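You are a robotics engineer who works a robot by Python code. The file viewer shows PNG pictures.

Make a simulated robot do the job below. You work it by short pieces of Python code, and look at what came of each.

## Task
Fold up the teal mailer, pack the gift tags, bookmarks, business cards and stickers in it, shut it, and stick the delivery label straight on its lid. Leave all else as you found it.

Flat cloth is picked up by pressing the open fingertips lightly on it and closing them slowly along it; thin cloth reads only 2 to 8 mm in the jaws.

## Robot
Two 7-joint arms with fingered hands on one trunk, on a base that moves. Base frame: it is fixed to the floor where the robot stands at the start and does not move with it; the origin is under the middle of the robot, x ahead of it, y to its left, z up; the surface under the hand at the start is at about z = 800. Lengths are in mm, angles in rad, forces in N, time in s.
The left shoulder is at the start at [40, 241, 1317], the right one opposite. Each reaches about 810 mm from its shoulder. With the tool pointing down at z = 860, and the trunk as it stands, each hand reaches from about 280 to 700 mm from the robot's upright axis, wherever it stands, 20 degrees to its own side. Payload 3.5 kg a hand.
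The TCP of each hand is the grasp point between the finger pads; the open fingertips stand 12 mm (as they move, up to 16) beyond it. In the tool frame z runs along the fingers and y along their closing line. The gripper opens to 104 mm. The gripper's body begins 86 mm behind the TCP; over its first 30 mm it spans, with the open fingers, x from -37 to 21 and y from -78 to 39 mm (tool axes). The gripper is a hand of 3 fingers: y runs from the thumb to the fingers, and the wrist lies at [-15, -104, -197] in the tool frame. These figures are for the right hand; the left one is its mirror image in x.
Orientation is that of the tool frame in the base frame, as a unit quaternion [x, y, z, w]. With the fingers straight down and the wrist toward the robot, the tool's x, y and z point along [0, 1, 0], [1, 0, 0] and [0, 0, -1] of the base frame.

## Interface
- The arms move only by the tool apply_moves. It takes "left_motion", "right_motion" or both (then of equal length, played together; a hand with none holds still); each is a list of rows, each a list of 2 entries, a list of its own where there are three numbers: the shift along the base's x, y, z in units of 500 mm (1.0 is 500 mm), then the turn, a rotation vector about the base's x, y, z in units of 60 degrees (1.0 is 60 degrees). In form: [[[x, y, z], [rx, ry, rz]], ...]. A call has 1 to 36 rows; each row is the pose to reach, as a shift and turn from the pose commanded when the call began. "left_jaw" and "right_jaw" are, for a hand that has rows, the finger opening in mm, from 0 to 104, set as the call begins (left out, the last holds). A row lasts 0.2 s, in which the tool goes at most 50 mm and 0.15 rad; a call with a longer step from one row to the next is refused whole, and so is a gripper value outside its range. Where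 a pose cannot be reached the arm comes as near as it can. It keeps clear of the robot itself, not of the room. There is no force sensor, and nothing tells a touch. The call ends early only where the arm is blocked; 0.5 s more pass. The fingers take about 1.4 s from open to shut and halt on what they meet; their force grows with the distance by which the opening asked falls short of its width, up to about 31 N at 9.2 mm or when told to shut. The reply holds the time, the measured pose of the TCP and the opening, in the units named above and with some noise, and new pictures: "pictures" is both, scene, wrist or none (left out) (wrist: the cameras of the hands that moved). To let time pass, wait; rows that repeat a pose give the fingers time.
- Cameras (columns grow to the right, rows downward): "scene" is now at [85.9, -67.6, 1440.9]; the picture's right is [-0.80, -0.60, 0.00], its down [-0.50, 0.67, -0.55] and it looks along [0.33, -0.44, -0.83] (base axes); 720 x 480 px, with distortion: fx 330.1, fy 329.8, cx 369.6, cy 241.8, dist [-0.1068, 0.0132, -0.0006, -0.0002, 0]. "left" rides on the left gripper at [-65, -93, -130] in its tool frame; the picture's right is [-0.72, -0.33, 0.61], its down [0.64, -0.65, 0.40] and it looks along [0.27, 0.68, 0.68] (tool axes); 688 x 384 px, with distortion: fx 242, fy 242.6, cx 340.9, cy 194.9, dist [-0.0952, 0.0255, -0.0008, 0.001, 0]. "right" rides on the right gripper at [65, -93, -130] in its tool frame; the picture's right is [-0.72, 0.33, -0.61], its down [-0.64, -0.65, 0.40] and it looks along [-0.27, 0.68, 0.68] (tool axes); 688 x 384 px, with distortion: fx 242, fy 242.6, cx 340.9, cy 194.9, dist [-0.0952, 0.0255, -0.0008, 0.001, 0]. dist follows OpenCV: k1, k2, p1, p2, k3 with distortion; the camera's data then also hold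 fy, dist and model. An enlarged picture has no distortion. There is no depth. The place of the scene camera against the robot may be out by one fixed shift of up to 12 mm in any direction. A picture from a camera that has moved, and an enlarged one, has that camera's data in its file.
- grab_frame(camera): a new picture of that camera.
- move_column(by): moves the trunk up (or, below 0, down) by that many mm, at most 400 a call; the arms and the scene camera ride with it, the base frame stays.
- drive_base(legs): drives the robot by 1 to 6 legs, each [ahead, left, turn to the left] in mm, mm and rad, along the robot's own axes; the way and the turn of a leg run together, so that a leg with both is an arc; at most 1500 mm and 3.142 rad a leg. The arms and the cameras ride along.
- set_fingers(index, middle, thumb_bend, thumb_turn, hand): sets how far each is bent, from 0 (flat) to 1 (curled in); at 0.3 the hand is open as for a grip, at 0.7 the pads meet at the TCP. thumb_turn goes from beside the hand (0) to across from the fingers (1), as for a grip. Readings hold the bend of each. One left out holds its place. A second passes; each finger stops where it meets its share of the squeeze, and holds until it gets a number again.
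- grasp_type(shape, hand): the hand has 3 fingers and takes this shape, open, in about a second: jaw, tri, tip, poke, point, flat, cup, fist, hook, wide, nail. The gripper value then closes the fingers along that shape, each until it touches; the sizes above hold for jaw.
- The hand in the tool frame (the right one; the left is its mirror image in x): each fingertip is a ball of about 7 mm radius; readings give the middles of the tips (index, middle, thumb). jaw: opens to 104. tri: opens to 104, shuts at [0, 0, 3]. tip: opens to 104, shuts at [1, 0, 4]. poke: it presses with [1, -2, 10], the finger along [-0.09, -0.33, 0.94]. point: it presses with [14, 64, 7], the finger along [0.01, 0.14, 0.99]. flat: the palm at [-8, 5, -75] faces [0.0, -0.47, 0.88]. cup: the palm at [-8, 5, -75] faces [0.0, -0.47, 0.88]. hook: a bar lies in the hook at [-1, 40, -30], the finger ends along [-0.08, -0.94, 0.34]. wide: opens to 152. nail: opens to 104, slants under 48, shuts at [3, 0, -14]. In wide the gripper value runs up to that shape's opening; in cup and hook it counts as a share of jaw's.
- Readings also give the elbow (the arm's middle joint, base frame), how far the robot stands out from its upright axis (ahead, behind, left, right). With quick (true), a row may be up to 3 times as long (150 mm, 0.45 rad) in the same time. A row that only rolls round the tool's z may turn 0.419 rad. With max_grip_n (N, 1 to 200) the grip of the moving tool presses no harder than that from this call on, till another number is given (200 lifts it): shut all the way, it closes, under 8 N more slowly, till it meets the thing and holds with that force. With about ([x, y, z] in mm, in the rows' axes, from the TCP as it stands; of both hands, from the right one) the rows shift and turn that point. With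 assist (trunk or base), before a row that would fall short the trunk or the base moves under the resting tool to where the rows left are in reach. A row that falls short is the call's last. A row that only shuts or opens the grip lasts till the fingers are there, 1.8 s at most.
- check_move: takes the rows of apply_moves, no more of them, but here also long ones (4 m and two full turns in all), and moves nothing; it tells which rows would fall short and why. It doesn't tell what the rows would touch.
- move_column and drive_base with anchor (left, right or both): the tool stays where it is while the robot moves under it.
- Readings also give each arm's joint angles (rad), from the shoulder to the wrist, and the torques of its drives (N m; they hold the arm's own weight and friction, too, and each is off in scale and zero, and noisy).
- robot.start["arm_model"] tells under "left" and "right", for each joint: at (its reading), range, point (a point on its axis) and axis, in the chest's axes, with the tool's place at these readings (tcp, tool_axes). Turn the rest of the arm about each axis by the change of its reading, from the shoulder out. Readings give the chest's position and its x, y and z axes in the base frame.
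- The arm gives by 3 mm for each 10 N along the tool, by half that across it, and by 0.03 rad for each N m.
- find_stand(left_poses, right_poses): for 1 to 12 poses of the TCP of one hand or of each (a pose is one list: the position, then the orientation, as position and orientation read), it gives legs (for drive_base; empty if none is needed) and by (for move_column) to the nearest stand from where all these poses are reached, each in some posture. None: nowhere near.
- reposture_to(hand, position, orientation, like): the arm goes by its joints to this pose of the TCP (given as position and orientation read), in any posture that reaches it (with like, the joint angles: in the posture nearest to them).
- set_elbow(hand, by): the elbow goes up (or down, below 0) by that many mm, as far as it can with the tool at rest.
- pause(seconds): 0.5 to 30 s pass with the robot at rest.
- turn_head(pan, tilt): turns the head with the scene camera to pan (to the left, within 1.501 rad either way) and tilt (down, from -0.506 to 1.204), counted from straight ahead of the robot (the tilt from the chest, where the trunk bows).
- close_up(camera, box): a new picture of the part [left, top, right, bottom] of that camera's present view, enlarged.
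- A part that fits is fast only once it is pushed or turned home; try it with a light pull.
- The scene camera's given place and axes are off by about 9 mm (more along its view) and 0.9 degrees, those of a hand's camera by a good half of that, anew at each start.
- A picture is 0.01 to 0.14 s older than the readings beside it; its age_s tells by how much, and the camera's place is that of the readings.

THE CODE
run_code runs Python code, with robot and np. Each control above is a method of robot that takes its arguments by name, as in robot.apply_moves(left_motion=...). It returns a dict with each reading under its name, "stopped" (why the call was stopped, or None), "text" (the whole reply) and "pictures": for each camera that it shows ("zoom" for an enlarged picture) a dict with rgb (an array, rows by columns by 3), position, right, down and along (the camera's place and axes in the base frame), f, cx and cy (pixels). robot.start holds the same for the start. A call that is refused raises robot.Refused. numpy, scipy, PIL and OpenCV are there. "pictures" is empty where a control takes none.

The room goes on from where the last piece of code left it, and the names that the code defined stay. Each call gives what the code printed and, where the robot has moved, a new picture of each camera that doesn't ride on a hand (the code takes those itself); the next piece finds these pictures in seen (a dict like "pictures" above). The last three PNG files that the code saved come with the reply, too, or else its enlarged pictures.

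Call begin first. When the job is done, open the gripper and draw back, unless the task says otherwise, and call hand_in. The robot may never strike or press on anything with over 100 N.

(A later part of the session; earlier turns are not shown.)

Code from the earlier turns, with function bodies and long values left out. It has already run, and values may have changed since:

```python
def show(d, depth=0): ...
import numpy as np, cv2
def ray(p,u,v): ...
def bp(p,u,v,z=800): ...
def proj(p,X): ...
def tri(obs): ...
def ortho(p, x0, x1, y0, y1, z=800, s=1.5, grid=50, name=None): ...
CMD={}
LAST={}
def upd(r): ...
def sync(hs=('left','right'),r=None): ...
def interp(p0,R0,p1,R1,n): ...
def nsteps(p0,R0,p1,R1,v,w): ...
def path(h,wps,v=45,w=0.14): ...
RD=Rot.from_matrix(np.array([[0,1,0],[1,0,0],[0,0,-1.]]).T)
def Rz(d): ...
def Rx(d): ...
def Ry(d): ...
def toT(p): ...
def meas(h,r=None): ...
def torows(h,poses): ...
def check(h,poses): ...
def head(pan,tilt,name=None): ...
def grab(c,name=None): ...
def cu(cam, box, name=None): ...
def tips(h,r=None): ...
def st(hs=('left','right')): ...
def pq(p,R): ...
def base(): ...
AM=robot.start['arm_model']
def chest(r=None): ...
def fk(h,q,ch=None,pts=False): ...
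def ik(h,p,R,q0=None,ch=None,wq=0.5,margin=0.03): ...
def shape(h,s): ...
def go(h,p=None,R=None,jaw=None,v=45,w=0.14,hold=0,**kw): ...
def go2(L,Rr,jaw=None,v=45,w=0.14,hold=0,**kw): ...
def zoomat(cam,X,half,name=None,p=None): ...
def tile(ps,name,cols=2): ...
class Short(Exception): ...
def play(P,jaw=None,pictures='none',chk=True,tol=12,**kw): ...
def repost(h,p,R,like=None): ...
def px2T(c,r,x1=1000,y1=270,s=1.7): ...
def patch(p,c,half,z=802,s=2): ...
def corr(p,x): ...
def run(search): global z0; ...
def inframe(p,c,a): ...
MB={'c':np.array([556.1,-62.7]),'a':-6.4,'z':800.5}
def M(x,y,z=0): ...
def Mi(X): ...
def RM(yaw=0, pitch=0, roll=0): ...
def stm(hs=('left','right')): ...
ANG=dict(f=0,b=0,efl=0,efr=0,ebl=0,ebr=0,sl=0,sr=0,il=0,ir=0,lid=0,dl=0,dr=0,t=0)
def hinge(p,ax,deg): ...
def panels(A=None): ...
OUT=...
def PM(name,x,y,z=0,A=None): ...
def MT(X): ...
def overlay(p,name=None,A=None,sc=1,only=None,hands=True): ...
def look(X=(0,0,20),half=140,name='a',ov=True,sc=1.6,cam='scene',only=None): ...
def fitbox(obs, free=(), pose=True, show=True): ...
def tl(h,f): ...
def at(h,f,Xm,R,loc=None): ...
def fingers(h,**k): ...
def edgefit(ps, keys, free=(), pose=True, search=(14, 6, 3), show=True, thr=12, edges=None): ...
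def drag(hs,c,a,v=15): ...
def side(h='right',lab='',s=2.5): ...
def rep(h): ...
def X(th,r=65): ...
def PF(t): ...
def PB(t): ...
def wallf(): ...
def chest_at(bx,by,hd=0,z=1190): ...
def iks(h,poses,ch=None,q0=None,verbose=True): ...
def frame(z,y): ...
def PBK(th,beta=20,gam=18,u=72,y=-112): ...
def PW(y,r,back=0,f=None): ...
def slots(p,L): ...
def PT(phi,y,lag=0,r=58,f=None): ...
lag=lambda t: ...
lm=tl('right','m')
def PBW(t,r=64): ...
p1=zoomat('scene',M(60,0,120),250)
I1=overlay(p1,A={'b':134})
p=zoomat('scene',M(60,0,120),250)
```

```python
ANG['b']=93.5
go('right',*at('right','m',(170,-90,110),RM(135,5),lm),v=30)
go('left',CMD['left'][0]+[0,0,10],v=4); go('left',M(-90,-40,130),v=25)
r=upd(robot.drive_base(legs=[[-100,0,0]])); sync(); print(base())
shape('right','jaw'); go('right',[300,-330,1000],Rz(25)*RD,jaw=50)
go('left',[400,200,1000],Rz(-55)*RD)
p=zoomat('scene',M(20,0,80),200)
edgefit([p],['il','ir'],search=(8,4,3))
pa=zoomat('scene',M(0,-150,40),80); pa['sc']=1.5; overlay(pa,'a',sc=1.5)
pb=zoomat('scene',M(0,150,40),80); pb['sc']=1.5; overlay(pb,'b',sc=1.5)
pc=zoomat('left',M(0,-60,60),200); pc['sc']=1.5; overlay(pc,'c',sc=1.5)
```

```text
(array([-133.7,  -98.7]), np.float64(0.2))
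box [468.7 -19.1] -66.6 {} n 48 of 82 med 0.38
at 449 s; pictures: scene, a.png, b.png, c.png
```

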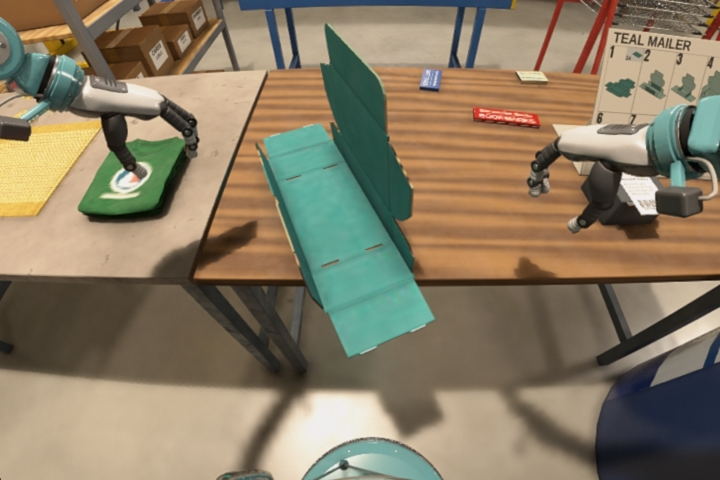

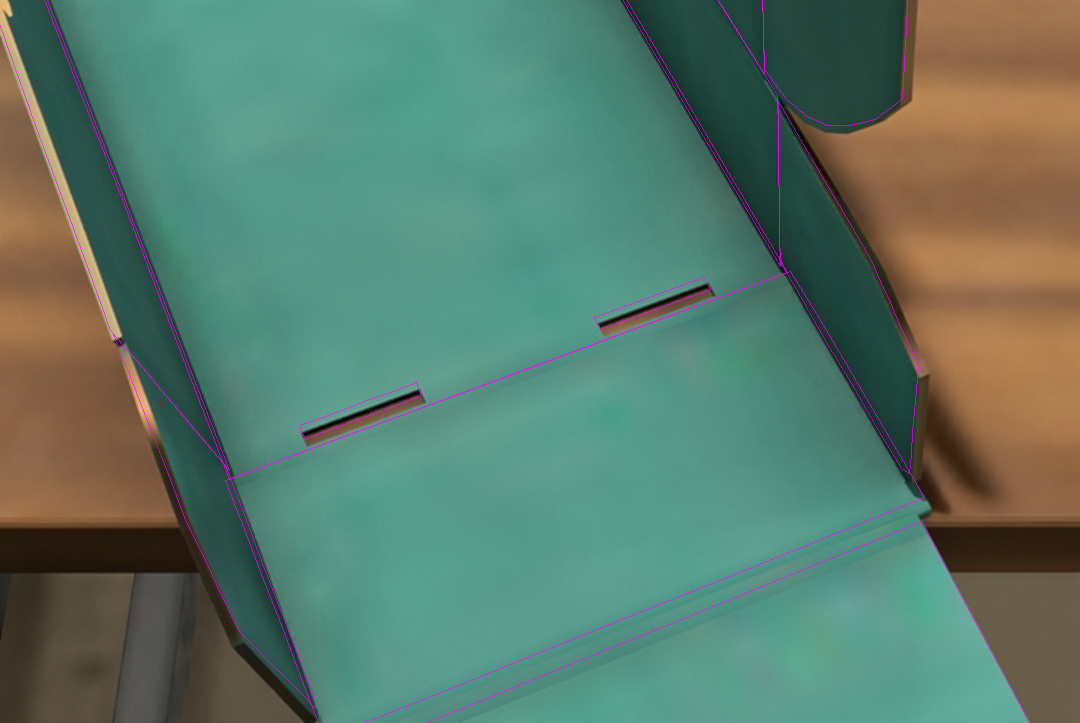

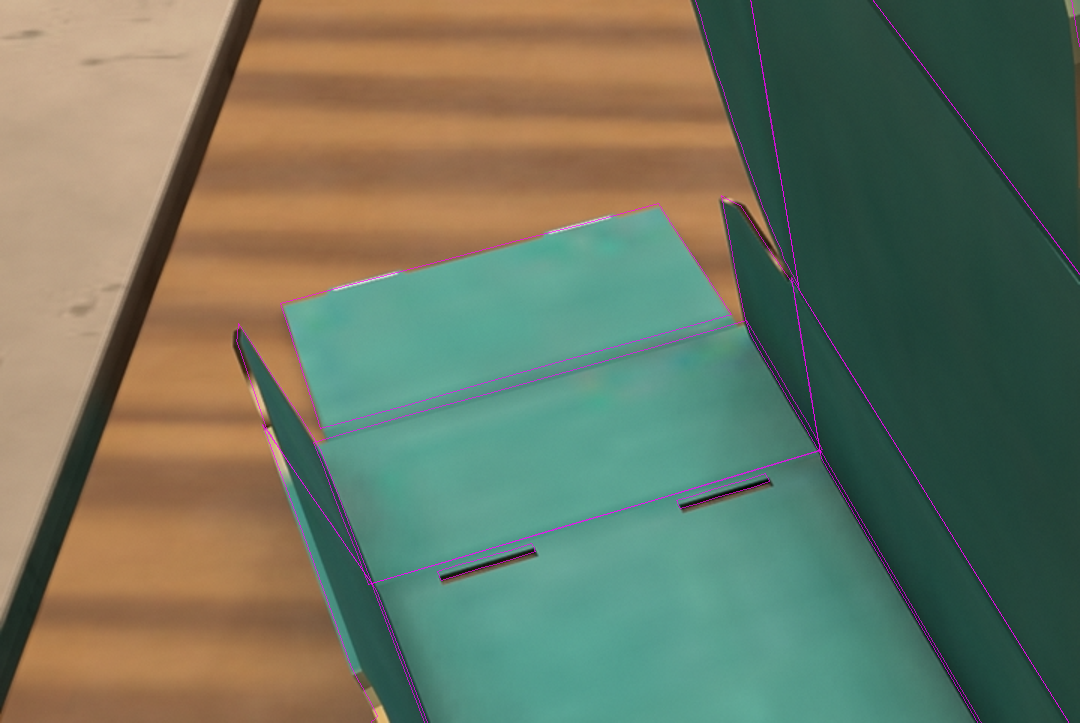

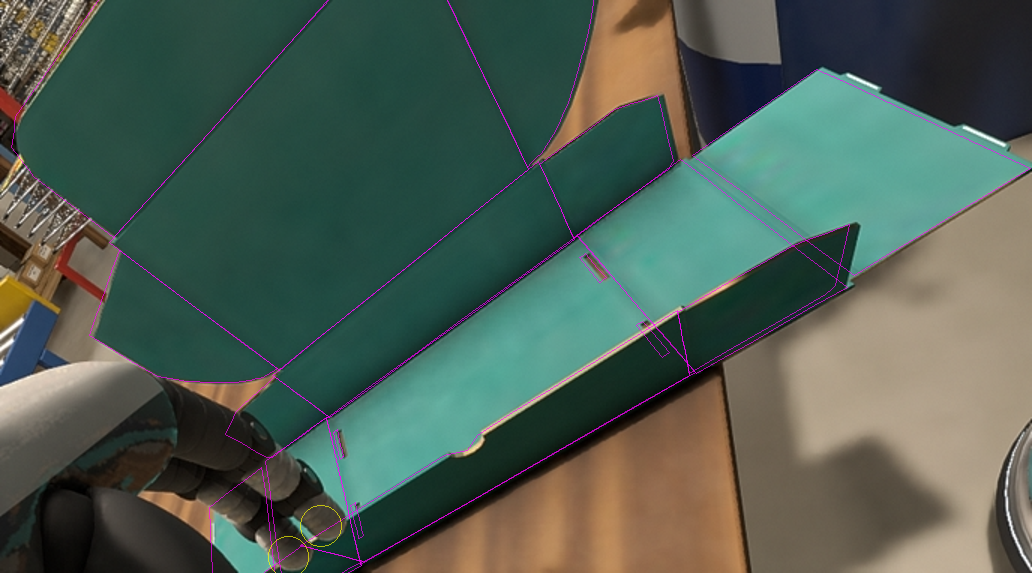

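```python
src14 = r'''
def slotfit(p,which=((1,1),(1,-1),(-1,1),(-1,-1)),rng=12,show=True):
    q=inframe(p,MB['c'],MB['a']); S=[];Tg=[]
    for sx,sy in which:
        cx,cy=42.5*sx,119.5*sy; hx,hy=17+rng,3+rng
        I=np.array(ortho(q,cx-hx,cx+hx,cy-hy,cy+hy,z=MB['z'],s=4,grid=0)).astype(float)
        g=(I[...,1]-I[...,0])/(I[...,1]+I[...,0]+25); m=(g<0.06).astype(np.uint8)
        n,lab,stt,cen=cv2.connectedComponentsWithStats(m); best=None
        for i in range(1,n):
            ar=stt[i,4]/16; L=stt[i,3]/4; Wd=stt[i,2]/4
            if 29<L<37 and 60<ar<230 and Wd<12: best=i
        if best is None: continue
        S.append([cx,cy]); Tg.append([cx+hx-(cen[best][1]+.5)/4,cy+hy-(cen[best][0]+.5)/4])
    if len(S)<2:
        print('slotfit: only',len(S),np.round(np.array(Tg)-np.array(S),1) if S else ''); return False
    S=np.array(S);Tg=np.array(Tg); a=S-S.mean(0); b=Tg-Tg.mean(0)
    th=np.degrees(np.arctan2((a[:,0]*b[:,1]-a[:,1]*b[:,0]).sum(),(a*b).sum()))
    t=Tg.mean(0)-Rz(th).apply(np.r_[S.mean(0),0])[:2]
    res=Tg-(Rz(th).apply(np.c_[S,np.zeros(len(S))])[:,:2]+t)
    MB['c']=MB['c']+Rz(MB['a']).apply(np.r_[t,0])[:2]; MB['a']+=th
    if show: print('slots',len(S),'box',MB['c'].round(1),round(MB['a'],2),'shift',t.round(1),round(th,2),'res',abs(res).max().round(1))
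    return True
def inframe(p,c,a):
    q=dict(p); R=Rz(-a)
    q['position']=R.apply(p['position']-[c[0],c[1],0])
    for k in('right','down','along'): q[k]=R.apply(p[k])
    return q
def press(h,x,y,R,z=7,top=100):
    go(h,M(x,y,top),R); go(h,M(x,y,17),v=25); go(h,M(x,y,z),v=4); rep(h)
def lift(h,dz=100):
    go(h,CMD[h][0]+[0,0,10],v=5); go(h,CMD[h][0]+[0,0,dz-10],v=30)
'''
open('lib14.py','w').write(src14); exec(src14)
p=zoomat('scene',M(0,0,0),120); slotfit(p)
go('right',M(15,-230,150),RM(75))
press('right',22,-55,RM(72),top=130); st(['right'])
shape('left','flat'); upd(robot.pause(seconds=1)); lml=tl('left','m'); print(LAST['left_fingertips'])
wps=[at('left','m',(-20,70,190),RM(0,10),lml),at('left','m',(55,70,160),RM(0,10),lml),at('left','m',(105,70,160),RM(0,10),lml)]
print(check('left',wps)); iks('left',wps)
```

```text
slots 4 box [466.3 -19.9] -66.63 shift [-0.3 -2.5] -0.03 res 0.4
r [[26.7, -23.2, 8.4], [43.1, -27.9, 7.3], [11.7, -86.9, 9.0]] err [0.9 0.3 4.7] [6.23, -0.39, 2.04, 0.71, 0.32, -0.02, -0.08] [0.51, 0.51, 0.5, 1.0]
right tcp [425.1 -62.6 813.7] err [ 0.6 -0.7  4.7] [ 0.1 -0.2 -0.2] w 49.9 elbow [ 213. -339. 1068.] q [1.283, 0.105, -1.59, 1.318, 0.538, -1.196, 1.339]
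   tips [[455.6, -53.6, 810.4], [457.8, -70.5, 809.3], [391.1, -65.1, 811.0]]
[[-10.5, 96.6, -25.2], [11.1, 105.8, -18.7], [-41.2, 56.0, -47.7]]
every row is in reach
left fingertips at the last pose, as now bent (base frame): [[474.0, -290.0, 966.0], [496.0, -301.0, 961.0], [443.0, -247.0, 980.0]]
l e 0.0 margin 0.92 j6 [ 1.34  0.73 -1.12  1.19  1.86 -1.09 -0.91] elb [ 164.  326. 1118.] wr [ 432.  246. 1131.]
l e 0.0 margin 0.90 j2 [ 1.35  0.5  -1.17  0.99  1.81 -1.01 -0.92] elb [ 197.  267. 1107.] wr [ 462.  178. 1101.]
l e 0.0 margin 0.74 j2 [ 1.4   0.33 -1.18  0.81  1.8  -1.   -0.94] elb [ 216.  219. 1113.] wr [ 481.  132. 1101.]
at 457 s; pictures: scene, 799_zoom.png
```

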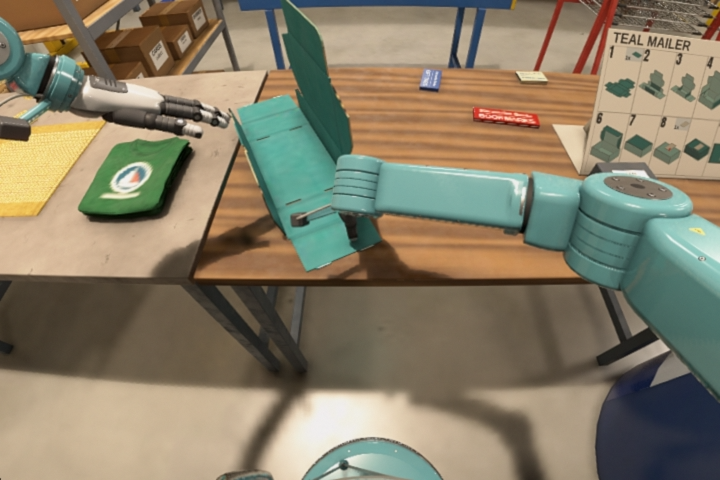

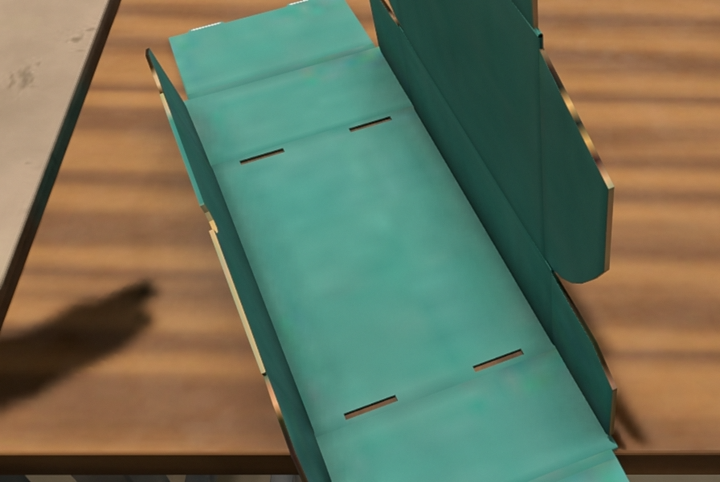

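```python
s=grab('scene')
z=cu('scene',[200,0,460,290],'a'); w=grab('right','b')
print(z['rgb'].shape)
```

```text
(482, 720, 3)
at 457 s; pictures: a.png, b.png
```

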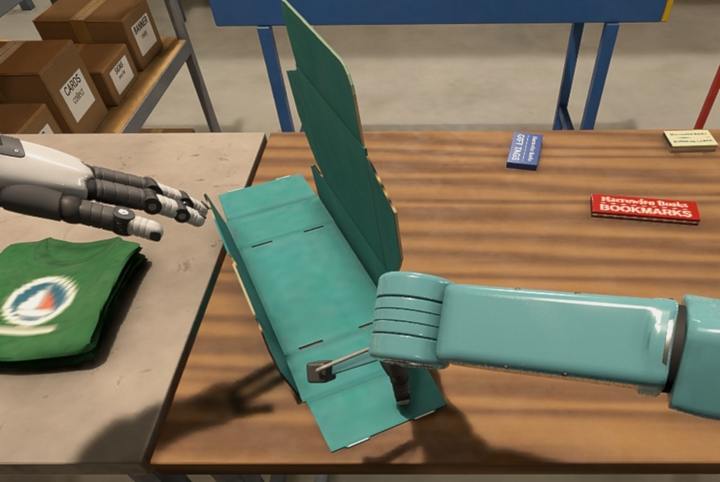

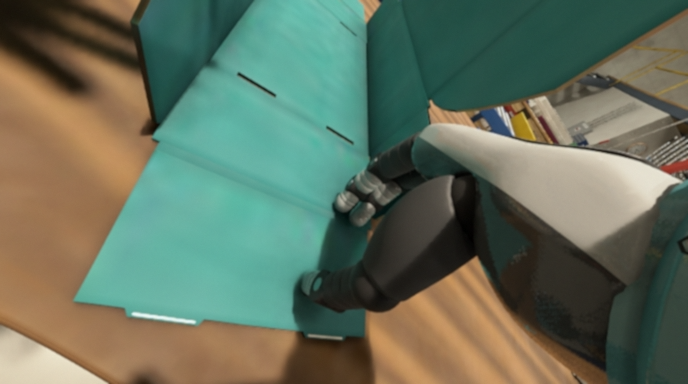

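```python
print(tri([(z,310,345),(w,256,84)]),tri([(z,333,452),(w,76,301)]),tri([(z,446,405),(w,366,338)]),tri([(z,314,228),(w,347,29)]))
for uv in [(261,243),(314,228),(310,345),(333,452),(446,405),(219,194),(303,175)]: print(bp(z,*uv,802).round(0))
wl=grab('left','a')
```

```text
(array([480.834,  56.288, 809.002]), [0.6, 0.6]) (array([325.09 ,  12.6  , 799.115]), [1.5, 1.5]) (array([ 389.186, -120.57 ,  801.784]), [1.2, 1.2]) (array([747.835,  88.731, 797.691]), [2.4, 2.4])
[705. 164. 802.]
[742.  85. 802.]
[488.  58. 802.]
[323.  10. 802.]
[ 388. -120.  802.]
[842. 262. 802.]
[898. 124. 802.]
at 457 s; pictures: a.png
```

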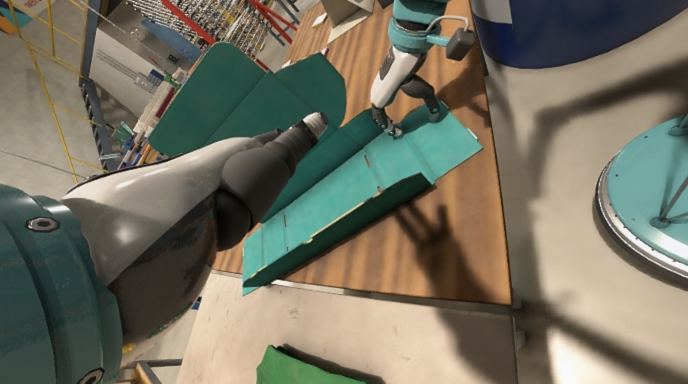

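```python
src15 = r'''
from matplotlib.path import Path as _P
'''
src15 = r'''
def _samples():
    S={}
    for k,L in OUT.items():
        L=np.array(L,np.float32); lo=L.min(0); hi=L.max(0)
        G=[(x,y) for x in np.arange(lo[0],hi[0],7) for y in np.arange(lo[1],hi[1],7) if cv2.pointPolygonTest(L,(float(x),float(y)),False)>=0]
        for i in range(len(L)):
            a,b=L[i],L[(i+1)%len(L)]; G+=list(np.linspace(a,b,int(np.linalg.norm(b-a)/4)+2))
        G=np.array(G,float); S[k]=np.c_[G,np.full(len(G),-0.8)]
    return S
SAMP=_samples()
def _box(x0,x1,y0,y1,z0,z1):
    g=lambda a,b: np.linspace(a,b,int(abs(b-a)/12)+2)
    return np.array([(x,y,z) for x in g(x0,x1) for y in g(y0,y1) for z in g(z0,z1)])
OBST={'dispenser':np.r_[_box(423,528,-690,-565,800,872),_box(385,423,-692,-610,868,872)],
      'guide':np.r_[np.array([(566+z*0.27,y,800+z) for z in np.arange(0,300,12) for y in np.arange(-1000,-570,12)]),_box(566,720,-1000,-575,800,803)],
      'shirt':_box(440,690,300,510,800,835)}
def cloud(A=None):
    T=panels(A); C={k:MT(T[k](S)) for k,S in SAMP.items()}; C.update(OBST); return C
def segd(X,a,b):
    d=b-a; t=np.clip((X-a)@d/max(d@d,1e-9),0,1); return np.linalg.norm(X-a-t[:,None]*d,axis=1).min()
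def caps(h,p,R,P,ft=None):
    m=np.array([1 if h=='right' else -1,1,1]); W=lambda v: p+R.apply(np.array(v,float)*m)
    ft=np.array(LAST[h+'_fingertips'] if ft is None else ft,float)*m
    C={'upper':(P[1],P[3],55),'fore':(P[3],P[5],42),'wrist':(P[5],P[5],52),'flange':(P[5],W([-10,-62,-135]),36),
       'palm':(W([-3,-50,-120]),W([-3,24,-82]),21),'cam':(W([68,-102,-139]),W([68,-102,-139]),25),'stalk':(W([20,-75,-150]),W([68,-102,-145]),12)}
    for n,b,t,Lf,r in(('idx',[8,31,-78],ft[0],92,8),('mid',[-11,33,-78],ft[1],100,8),('thb',[5,-28,-88],ft[2],102,10)):
        b=np.array(b,float); d=t-b; ln=np.linalg.norm(d); o=np.array([0,d[2],-d[1]])/max(1e-6,np.hypot(d[1],d[2]))*(1 if n!='thb' else -1)
        k=b+d*0.52+o*0.8*np.sqrt(max(0,Lf**2-ln**2))/2
        C[n+'1']=(W(b),W(k),r+2); C[n+'2']=(W(k),W(t),r-1 if n!='thb' else 7)
    return C
def clear(h,poses,As=None,skip=(),ft=None,ch=None,q0=None,thr=15,quiet=False):
    q=LAST[h+'_joint angles'] if q0 is None else q0; worst={}; rg=np.array(AM[h]['range']); mm=9; em=0
    C0=None if isinstance(As,list) else cloud(As)
    for i,(p,R) in enumerate(poses):
        q,e=ik(h,p,R,q,ch,wq=1.0); P=fk(h,q,ch,True)[2]; mm=min(mm,np.minimum(q-rg[:,0],rg[:,1]-q).min()); em=max(em,e)
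        C=C0 or cloud(As[i])
        for n,(a,b,r) in caps(h,p,R,P,ft).items():
            for k,X in C.items():
                if n in skip or (n,k) in skip or k in skip: continue
                d=segd(X,a,b)-r
                if d<worst.get((n,k),(thr,0))[0]: worst[(n,k)]=(d,i)
            if n[:3] not in('idx','mid','thb'):
                for e_ in (a,b):
                    d=e_[2]-r-800
                    if e_[0]>300-r and d<worst.get((n,'table'),(thr,0))[0]: worst[(n,'table')]=(d,i)
    if not quiet: print(h,'ik err %.1f margin %.2f'%(em,mm),'close:',[(n,k,round(d),i) for (n,k),(d,i) in sorted(worst.items(),key=lambda t:t[1][0])])
    return worst
def sgo(h,wps,v=40,skip=(),lim=3,jaw=None,**kw):
    # checked move through waypoints
    P=path(h,wps,v); w=clear(h,path(h,wps,min(v,20),0.1),skip=skip,quiet=True)
    bad=[(n,k,round(d),i) for (n,k),(d,i) in w.items() if d<lim]
    if bad: raise Short('would touch '+str(bad))
    return play({h:P},jaw=None if jaw is None else {h:jaw},**kw)
'''
open('lib15.py','w').write(src15); exec(src15)
go('right',CMD['right'][0]+[-4,4,10],v=5); go('right',CMD['right'][0]+[-50,0,30],v=20); go('right',CMD['right'][0]+[-30,-60,60])
MB['c']=np.array([614.,77]); MB['a']=-65
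s=grab('scene'); p=zoomat('scene',M(0,0,0),100); slotfit(p,rng=25); slotfit(p)
p=zoomat('scene',M(0,0,80),170); overlay(p,'a',sc=1.5); p['sc']=1.5
```

```text
slots 2 box [613.6  71.4] -63.97 shift [ 4.9 -2.8] 1.03 res 0.2
slots 2 box [613.5  71.4] -63.96 shift [-0.1 -0. ] 0.01 res 0.2
at 460 s; pictures: scene, a.png
```

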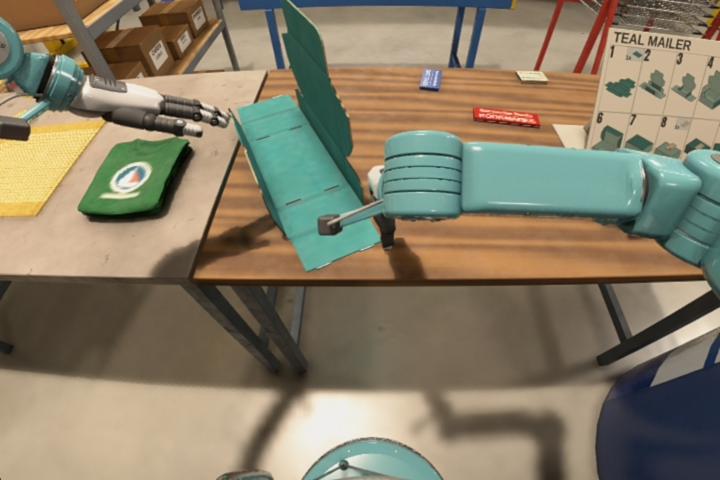

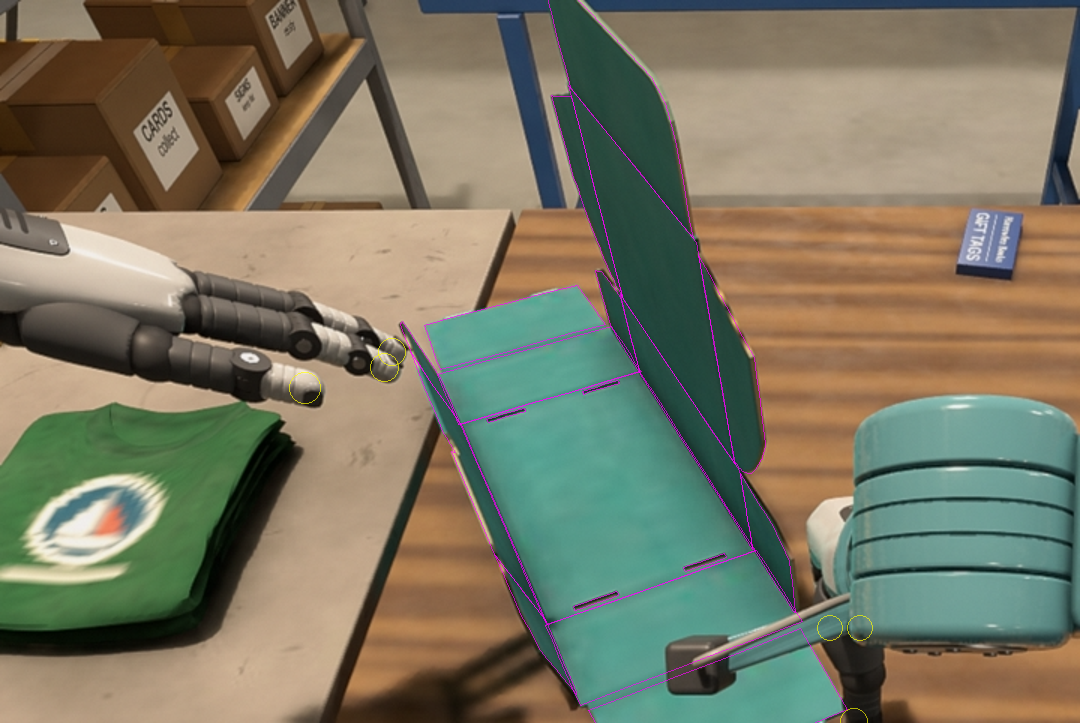

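```python
sgo('right',[([290,-330,1000],Rz(25)*RD)])
shape('left','jaw'); go('left',[380,230,1010],Rz(-55)*RD,jaw=36)
r=upd(robot.drive_base(legs=[[110,25,0]])); sync(); print(base())
p=zoomat('scene',M(0,0,0),110); slotfit(p)
sgo('left',[PW(-40,58,60),PW(-40,58)],v=25); rep('left')
go('left',jaw=0,hold=6); rep('left')
go('left',CMD['left'][0]+[0,0,6],v=6)
drag(['left'],[560,10],-35,v=10)
p=zoomat('scene',M(0,0,60),190); overlay(p,'a',sc=1.5)
```

```text
(array([-24.2, -74.6]), np.float64(0.1))
slots 4 box [613.5  71.3] -64.0 shift [ 0.1 -0.1] -0.04 res 0.3
l [[-69.2, -46.4, 58.2], [-69.4, -30.1, 57.9], [-119.0, -39.4, 47.9]] err [-1.4 -0.3  0.8] [12.65, 3.14, 5.44, 1.73, 0.36, 0.25, 0.24] [0.56, 0.56, 0.56, 1.0]
l [[-89.5, -46.5, 53.9], [-90.0, -27.7, 53.8], [-101.4, -39.4, 52.6]] err [-1.1 -0.6  0.6] [12.99, 3.74, 5.54, 1.56, 0.2, 0.36, 0.24] [0.71, 0.71, 0.69, 1.0]
at 475 s; pictures: scene, a.png
```

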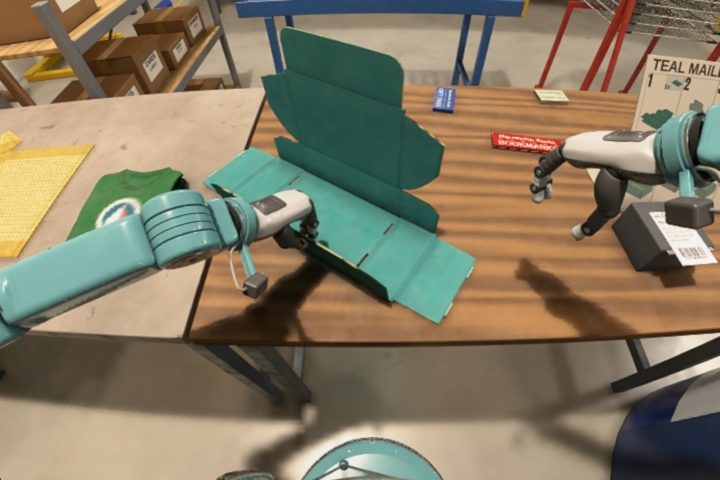

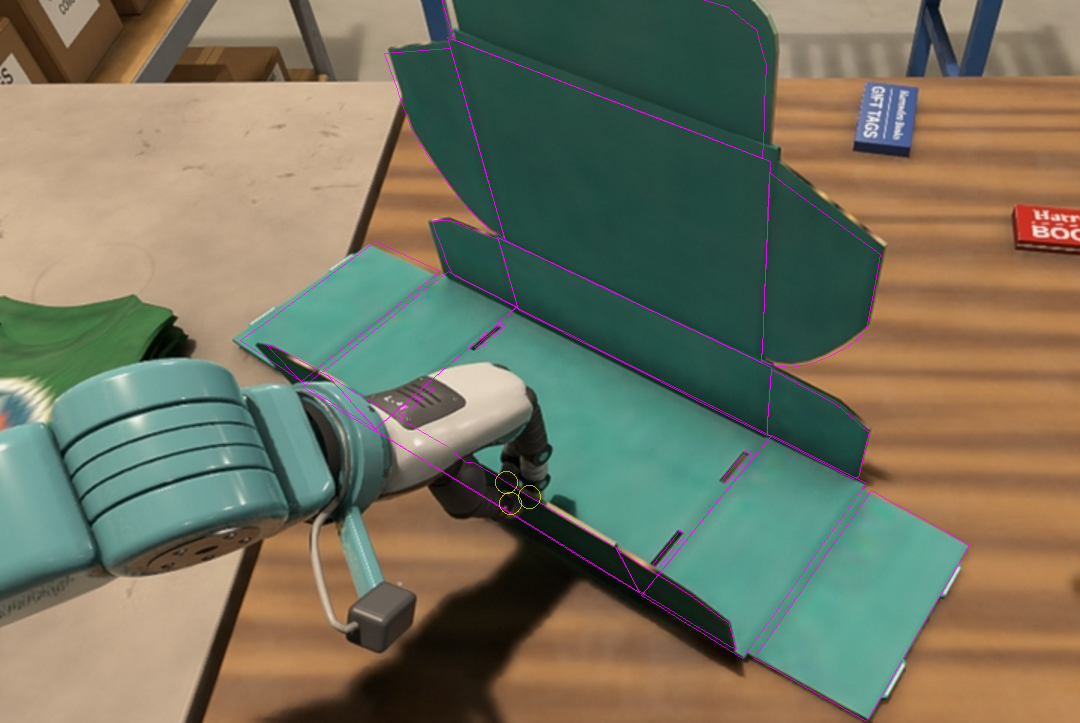

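```python
drag(['left'],[495,-72],0,v=10)
go('left',CMD['left'][0]+[0,0,-6],v=6); go('left',jaw=36,hold=5)
go('left',CMD['left'][0]-CMD['left'][1].apply([0,0,60]),v=20)
sgo('left',[([400,170,980],Rz(-40)*RD)])
p=zoomat('scene',M(0,0,0),130); slotfit(p); slotfit(p)
p=zoomat('scene',M(0,0,90),200); overlay(p,'a',sc=1.5); p['sc']=1.5
```

```text
slots 2 box [487.1 -66.9] 2.76 shift [-7.9  5.1] 2.76 res 0.4
slots 2 box [487.  -66.9] 2.82 shift [-0.1 -0. ] 0.06 res 0.4
at 484 s; pictures: scene, a.png
```

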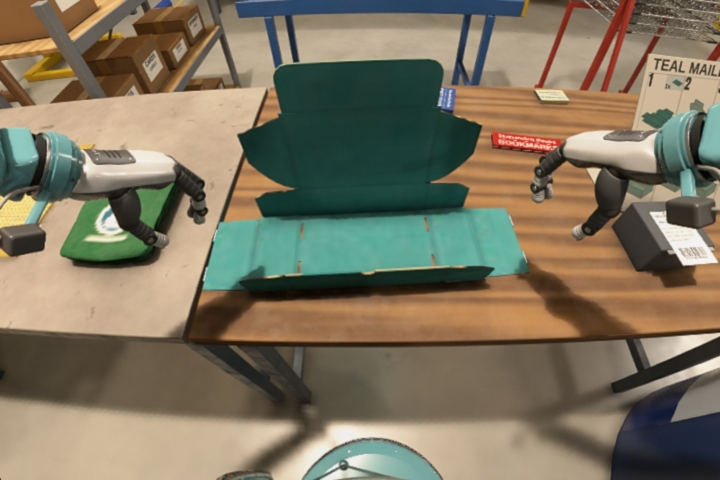

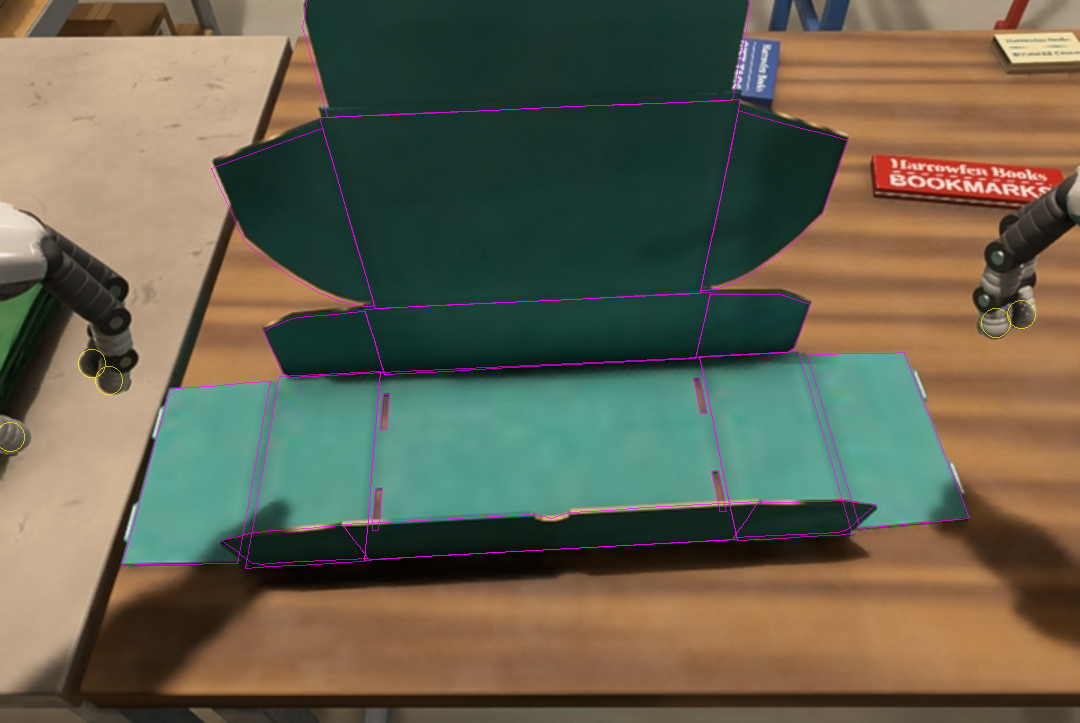

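```python
def fitb(p,L,free,pose=False): fitbox([(p,)+tuple(l) for l in L],free=free,pose=pose)
fitb(p,[(214,161,'dl',284.5,183),(848,137,'dr',284.5,-183),(320,108,'lid',315,114.5),(742,93,'lid',315,-114.5)],['b'])
shape('right','flat')
go('left',jaw=50)
sgo('left',[(M(15,62,130),RM(-70)),(M(15,62,17),None)],v=30,skip=[(n,'base') for n in('idx2','mid2','thb2')]); go('left',M(15,62,7),v=4); rep('left')
lm=tl('right','m'); print(LAST['right_fingertips'])
def PL(t,r=170): return at('right','m',Ry(-t).apply([r,0,8.5])+[81,-50,-0.8],RM(22,10),lm)
sgo('right',[PL(115),PL(99)])
def lidang(name=None):
    p=zoomat('scene',M(81,0,200),170); p['sc']=1.5
    edgefit([p],['t','dl','dr'],free=['b'],pose=False,search=(8,4,3))
    if name: overlay(p,name,sc=1.5)
    return p
lidang()
for tm in (80,):
    play({'right':[PL(t) for t in np.linspace(96,tm,6)]}); play({'right':[PL(t) for t in np.linspace(tm+3,102,7)]}); upd(robot.pause(seconds=1)); lidang('a')
```

```text
box [487.  -66.9] 2.82 {'b': 92.0} res mm [0.8 1.6 1.3 1.6]
l [[19.4, 30.5, 9.1], [35.5, 35.5, 10.0], [3.4, 93.6, 11.0]] err [-0.7  0.   6.5] [8.6, 1.46, 1.0, 0.54, -0.55, -0.19, 0.17] [0.51, 0.51, 0.5, 1.0]
[[10.9, 95.9, -23.6], [-10.7, 106.1, -20.5], [40.9, 56.5, -46.1]]
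box [487.  -66.9] 2.82 {'b': 92.1} n 72 of 95 med 0.5
box [487.  -66.9] 2.82 {'b': 78.3} n 76 of 95 med 0.58
at 495 s; pictures: scene, a.png
```

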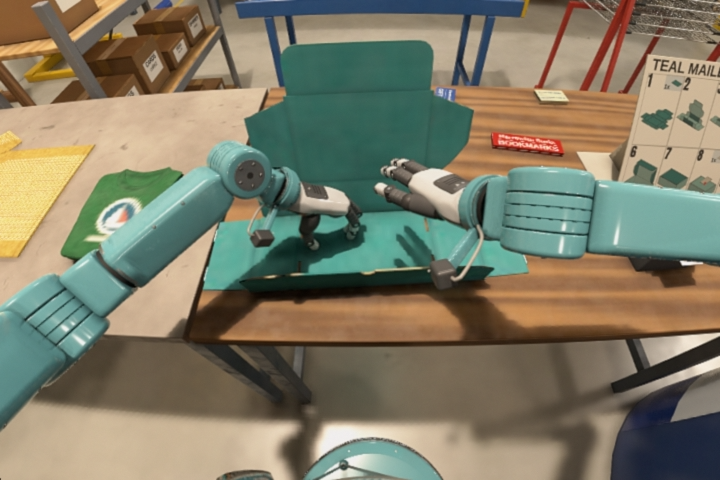

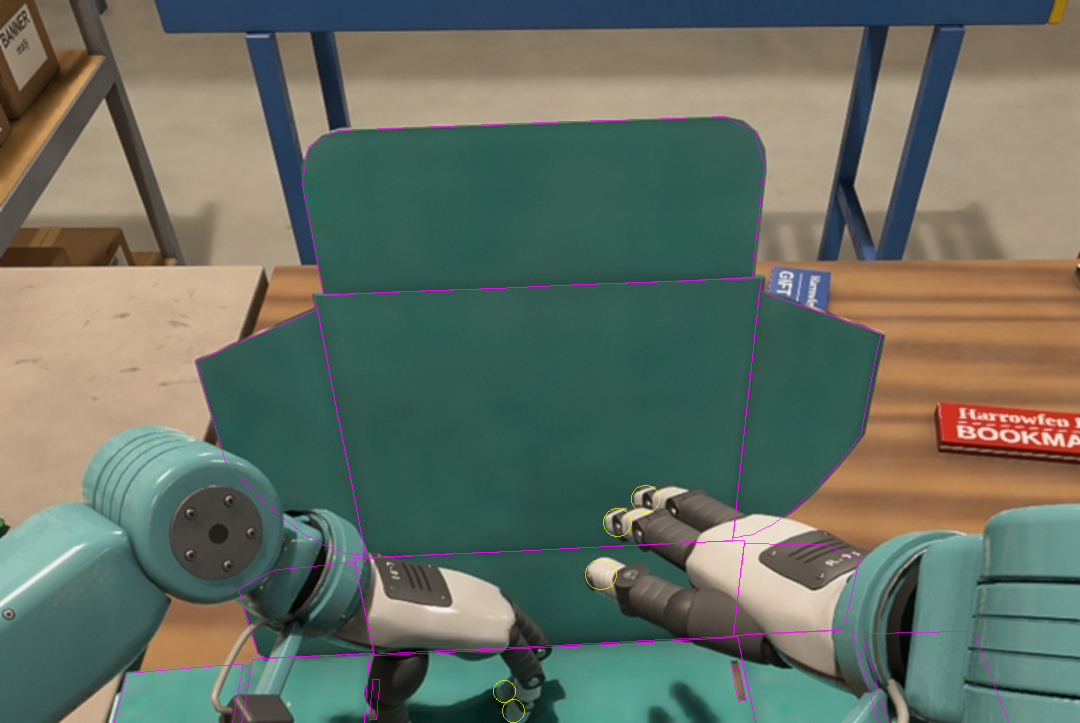

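```python
def PFW(t,r=60): return at('right','m',Ry(t).apply([-r,0,-8.5])+[-81,-60,-0.8],RM(28,5),lm)
sgo('right',[at('right','m',(-110,-60,130),RM(28,5),lm),PFW(62)])
play({'right':[PFW(t) for t in np.linspace(68,91,7)]},); rep('right')
play({'right':[PFW(t) for t in np.linspace(85,62,4)]})
sgo('right',[at('right','m',(-130,-120,130),RM(50,0),lm)])
shape('right','point'); upd(robot.pause(seconds=1)); print(LAST['right_fingertips'])
p=zoomat('scene',M(0,0,0),130); slotfit(p)
ANG['f']=89
p=zoomat('scene',M(-80,-140,50),70); overlay(p,'a',sc=1.5); p['sc']=1.5
li=tl('right','i')
def PE(k,e,r=58,h=33,yaw=85,pitch=0,loc=None):
    s=1 if k[-1]=='l' else -1; fb=-1 if k[1]=='f' else 1; hd='left' if s==1 else 'right'
    X=PM(k,fb*(81+h),s*(122+r),-8.8,A={k:e})
    return at(hd,'i',X,RM(-s*yaw,pitch),loc)
es=list(range(-15,141,10))
for k in('efr','ebr'):
    clear('right',[PE(k,e) for e in es],[{k:max(e,0),'b':90,'efr':max(e,0) if k=='efr' else 90} for e in es])
```

```text
Traceback (most recent call last):
  File "code78", line 2, in <module>
    sgo('right',[at('right','m',(-110,-60,130),RM(28,5),lm),PFW(62)])
    ~~~^^^^^^^^^^^^^^^^^^^^^^^^^^^^^^^^^^^^^^^^^^^^^^^^^^^^^^^^^^^^^^
Short: not moved: right hand would fall short: row 3, 4, 5, 6, 7 (row 3: joint 4 at its end (1 is at the shoulder); short by 33.0 mm and 0.035 rad; another posture of the arm reaches the last pose; with assist the robot looks for a place from which the rows are in reach) |
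at 495 s; pictures: scene
```

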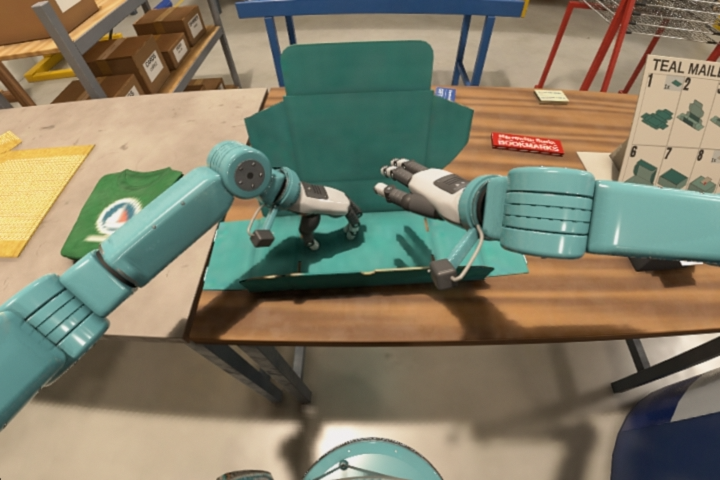

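```python
sgo('right',[at('right','m',(-30,-110,170),RM(50,5),lm)])
shape('right','point'); upd(robot.pause(seconds=1)); print(LAST['right_fingertips']); li=tl('right','i')
def PFW(t,r=60): return at('right','i',Ry(t).apply([-r,0,-8.5])+[-81,-60,-0.8],RM(55,0),li)
sgo('right',[at('right','i',(-118,-60,120),RM(55,0),li),PFW(62)])
play({'right':[PFW(t) for t in np.linspace(68,91,7)]},); rep('right')
play({'right':[PFW(t) for t in np.linspace(85,62,4)]})
ANG['f']=89
sgo('right',[at('right','i',(-120,-60,120),RM(55,0),li),at('right','i',(-110,-200,120),RM(70,0),li)])
p=zoomat('scene',M(0,0,0),130); slotfit(p)
p=zoomat('scene',M(-80,-60,50),70); overlay(p,'a',sc=1.5); p['sc']=1.5
def PE(k,e,r=58,h=33,yaw=85,pitch=0,loc=None):
    s=1 if k[-1]=='l' else -1; fb=-1 if k[1]=='f' else 1; hd='left' if s==1 else 'right'
    X=PM(k,fb*(81+h),s*(122+r),-8.8,A={k:e})
    return at(hd,'i',X,RM(-s*yaw,pitch),loc)
es=list(range(-15,141,10))
for k in('efr','ebr'):
    clear('right',[PE(k,e) for e in es],[{'efr':90,k:max(e,0),'b':90} for e in es])
```

```text
[[13.5, 62.9, 0.2], [-9.4, -7.1, -56.7], [19.2, 31.2, -27.2]]
r [[-90.0, -58.0, 60.5], [-111.7, -128.3, 117.5], [-112.9, -80.5, 87.9]] err [-1.7  2.1  1.3] [6.47, 1.67, 4.89, 2.5, -0.32, 0.59, 0.06] [0.29, 1.0, 0.98, 0.87]
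slotfit: only 1 [[0.  0.5]]
right ik err 0.0 margin 0.75 close: [('idx2', 'efr', -1, 2), ('idx1', 'efr', -1, 2), ('mid1', 'efr', 6, 0), ('mid2', 'efr', 9, 0)]
right ik err 19.3 margin 0.16 close: [('idx2', 'ebr', -4, 15), ('idx1', 'ebr', 4, 15), ('flange', 'dr', 4, 15), ('mid1', 'ebr', 4, 15), ('palm', 'dr', 5, 15), ('mid2', 'ebr', 7, 15), ('mid1', 'dr', 7, 15), ('mid1', 'lid', 8, 15), ('palm', 'lid', 8, 15), ('mid1', 'b', 8, 15), ('thb2', 'ebr', 9, 2), ('mid2', 'b', 11, 15), ('mid2', 'dr', 12, 15), ('mid2', 'lid', 13, 15)]
at 506 s; pictures: scene, a.png
```

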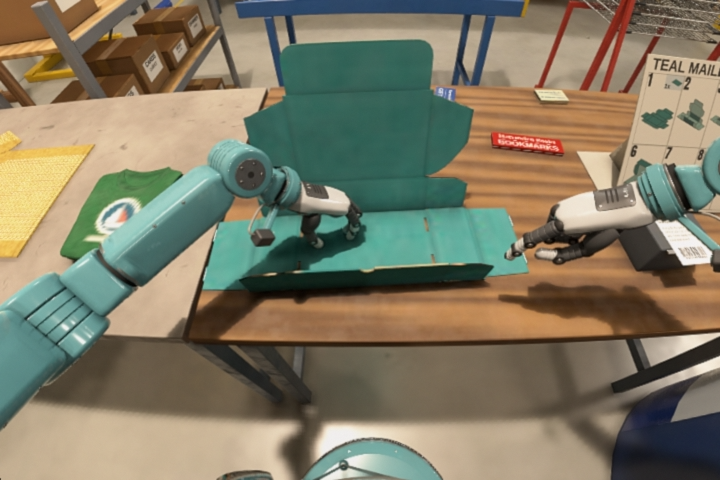

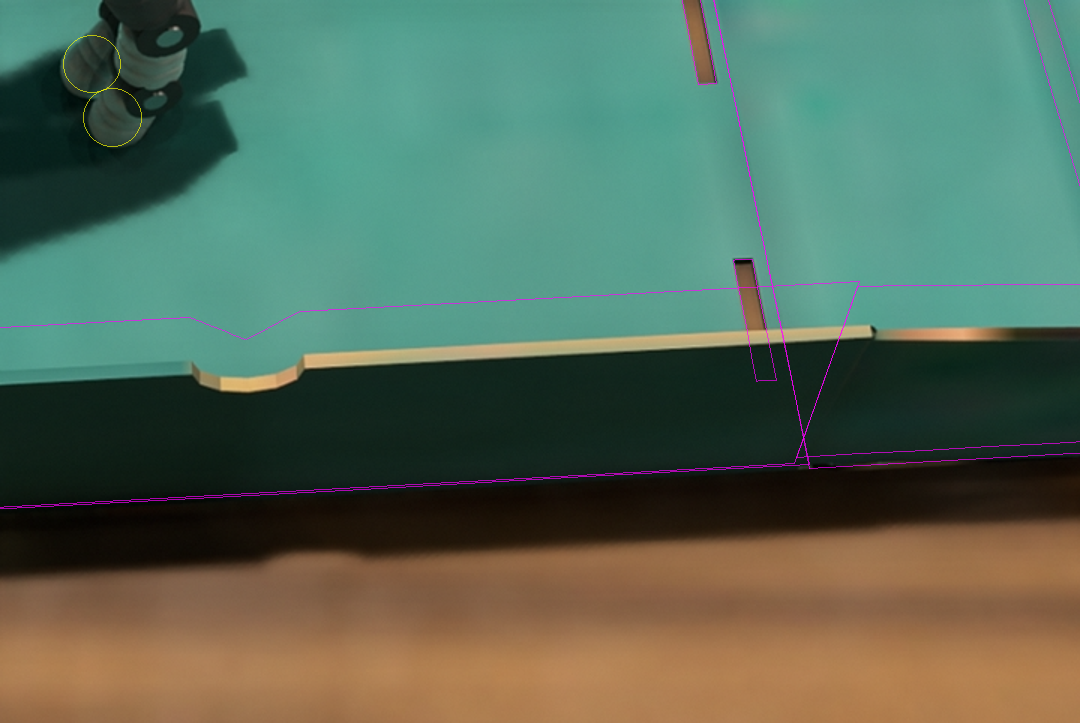

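```python
fitb(p,[(871,325,'f',-159,-122),(304,355,'f',-159,-11),(191,362,'f',-159,11)],['f'])
pb=zoomat('scene',M(81,-160,50),60); overlay(pb,'b',sc=1.5); pb['sc']=1.5
sgo('right',[PE('efr',-18,h=110),PE('efr',-18)]); rep('right')
play({'right':[PE('efr',e) for e in np.arange(-10,91,8)]}); rep('right')
pa=zoomat('scene',M(-40,-130,40),100); I1=overlay(pa,A={'efr':86})
play({'right':[PE('efr',e) for e in np.arange(93,136,7)]}); rep('right')
pa=zoomat('scene',M(-40,-130,40),100); I2=overlay(pa,A={'efr':135})
play({'right':[PE('efr',e) for e in np.arange(125,54,-10)]})
pa=zoomat('scene',M(-40,-130,40),100); I3=overlay(pa,A={'efr':90}); I4=overlay(grab('right'),A={'efr':90},only=['efr','f','base'])
tile([I1,I2,I3,I4],'a')
```

```text
box [487.  -66.9] 2.82 {'f': 81.8} res mm [0.4 0.1 0.1]
r [[-112.4, -172.3, 28.9], [-95.8, -244.2, 85.5], [-120.9, -203.5, 56.1]] err [-1.4  2.4  0.4] [6.88, 1.94, 5.21, 1.24, 0.37, 0.26, -0.02] [0.28, 1.0, 0.98, 0.87]
r [[-28.6, -132.6, 41.3], [-13.1, -204.6, 97.5], [-38.1, -163.8, 68.1]] err [-0.5  1.4  0.6] [9.16, 0.96, 5.74, 1.43, 0.64, 0.26, 0.03] [0.29, 1.0, 0.98, 0.87]
r [[-40.0, -84.2, 39.0], [-24.6, -156.2, 95.2], [-49.6, -115.5, 65.8]] err [-0.4  2.4  0.2] [8.33, 0.35, 5.61, 1.7, 0.64, 0.26, 0.0] [0.29, 1.0, 0.98, 0.87]
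at 514 s; pictures: scene, b.png, a.png
```

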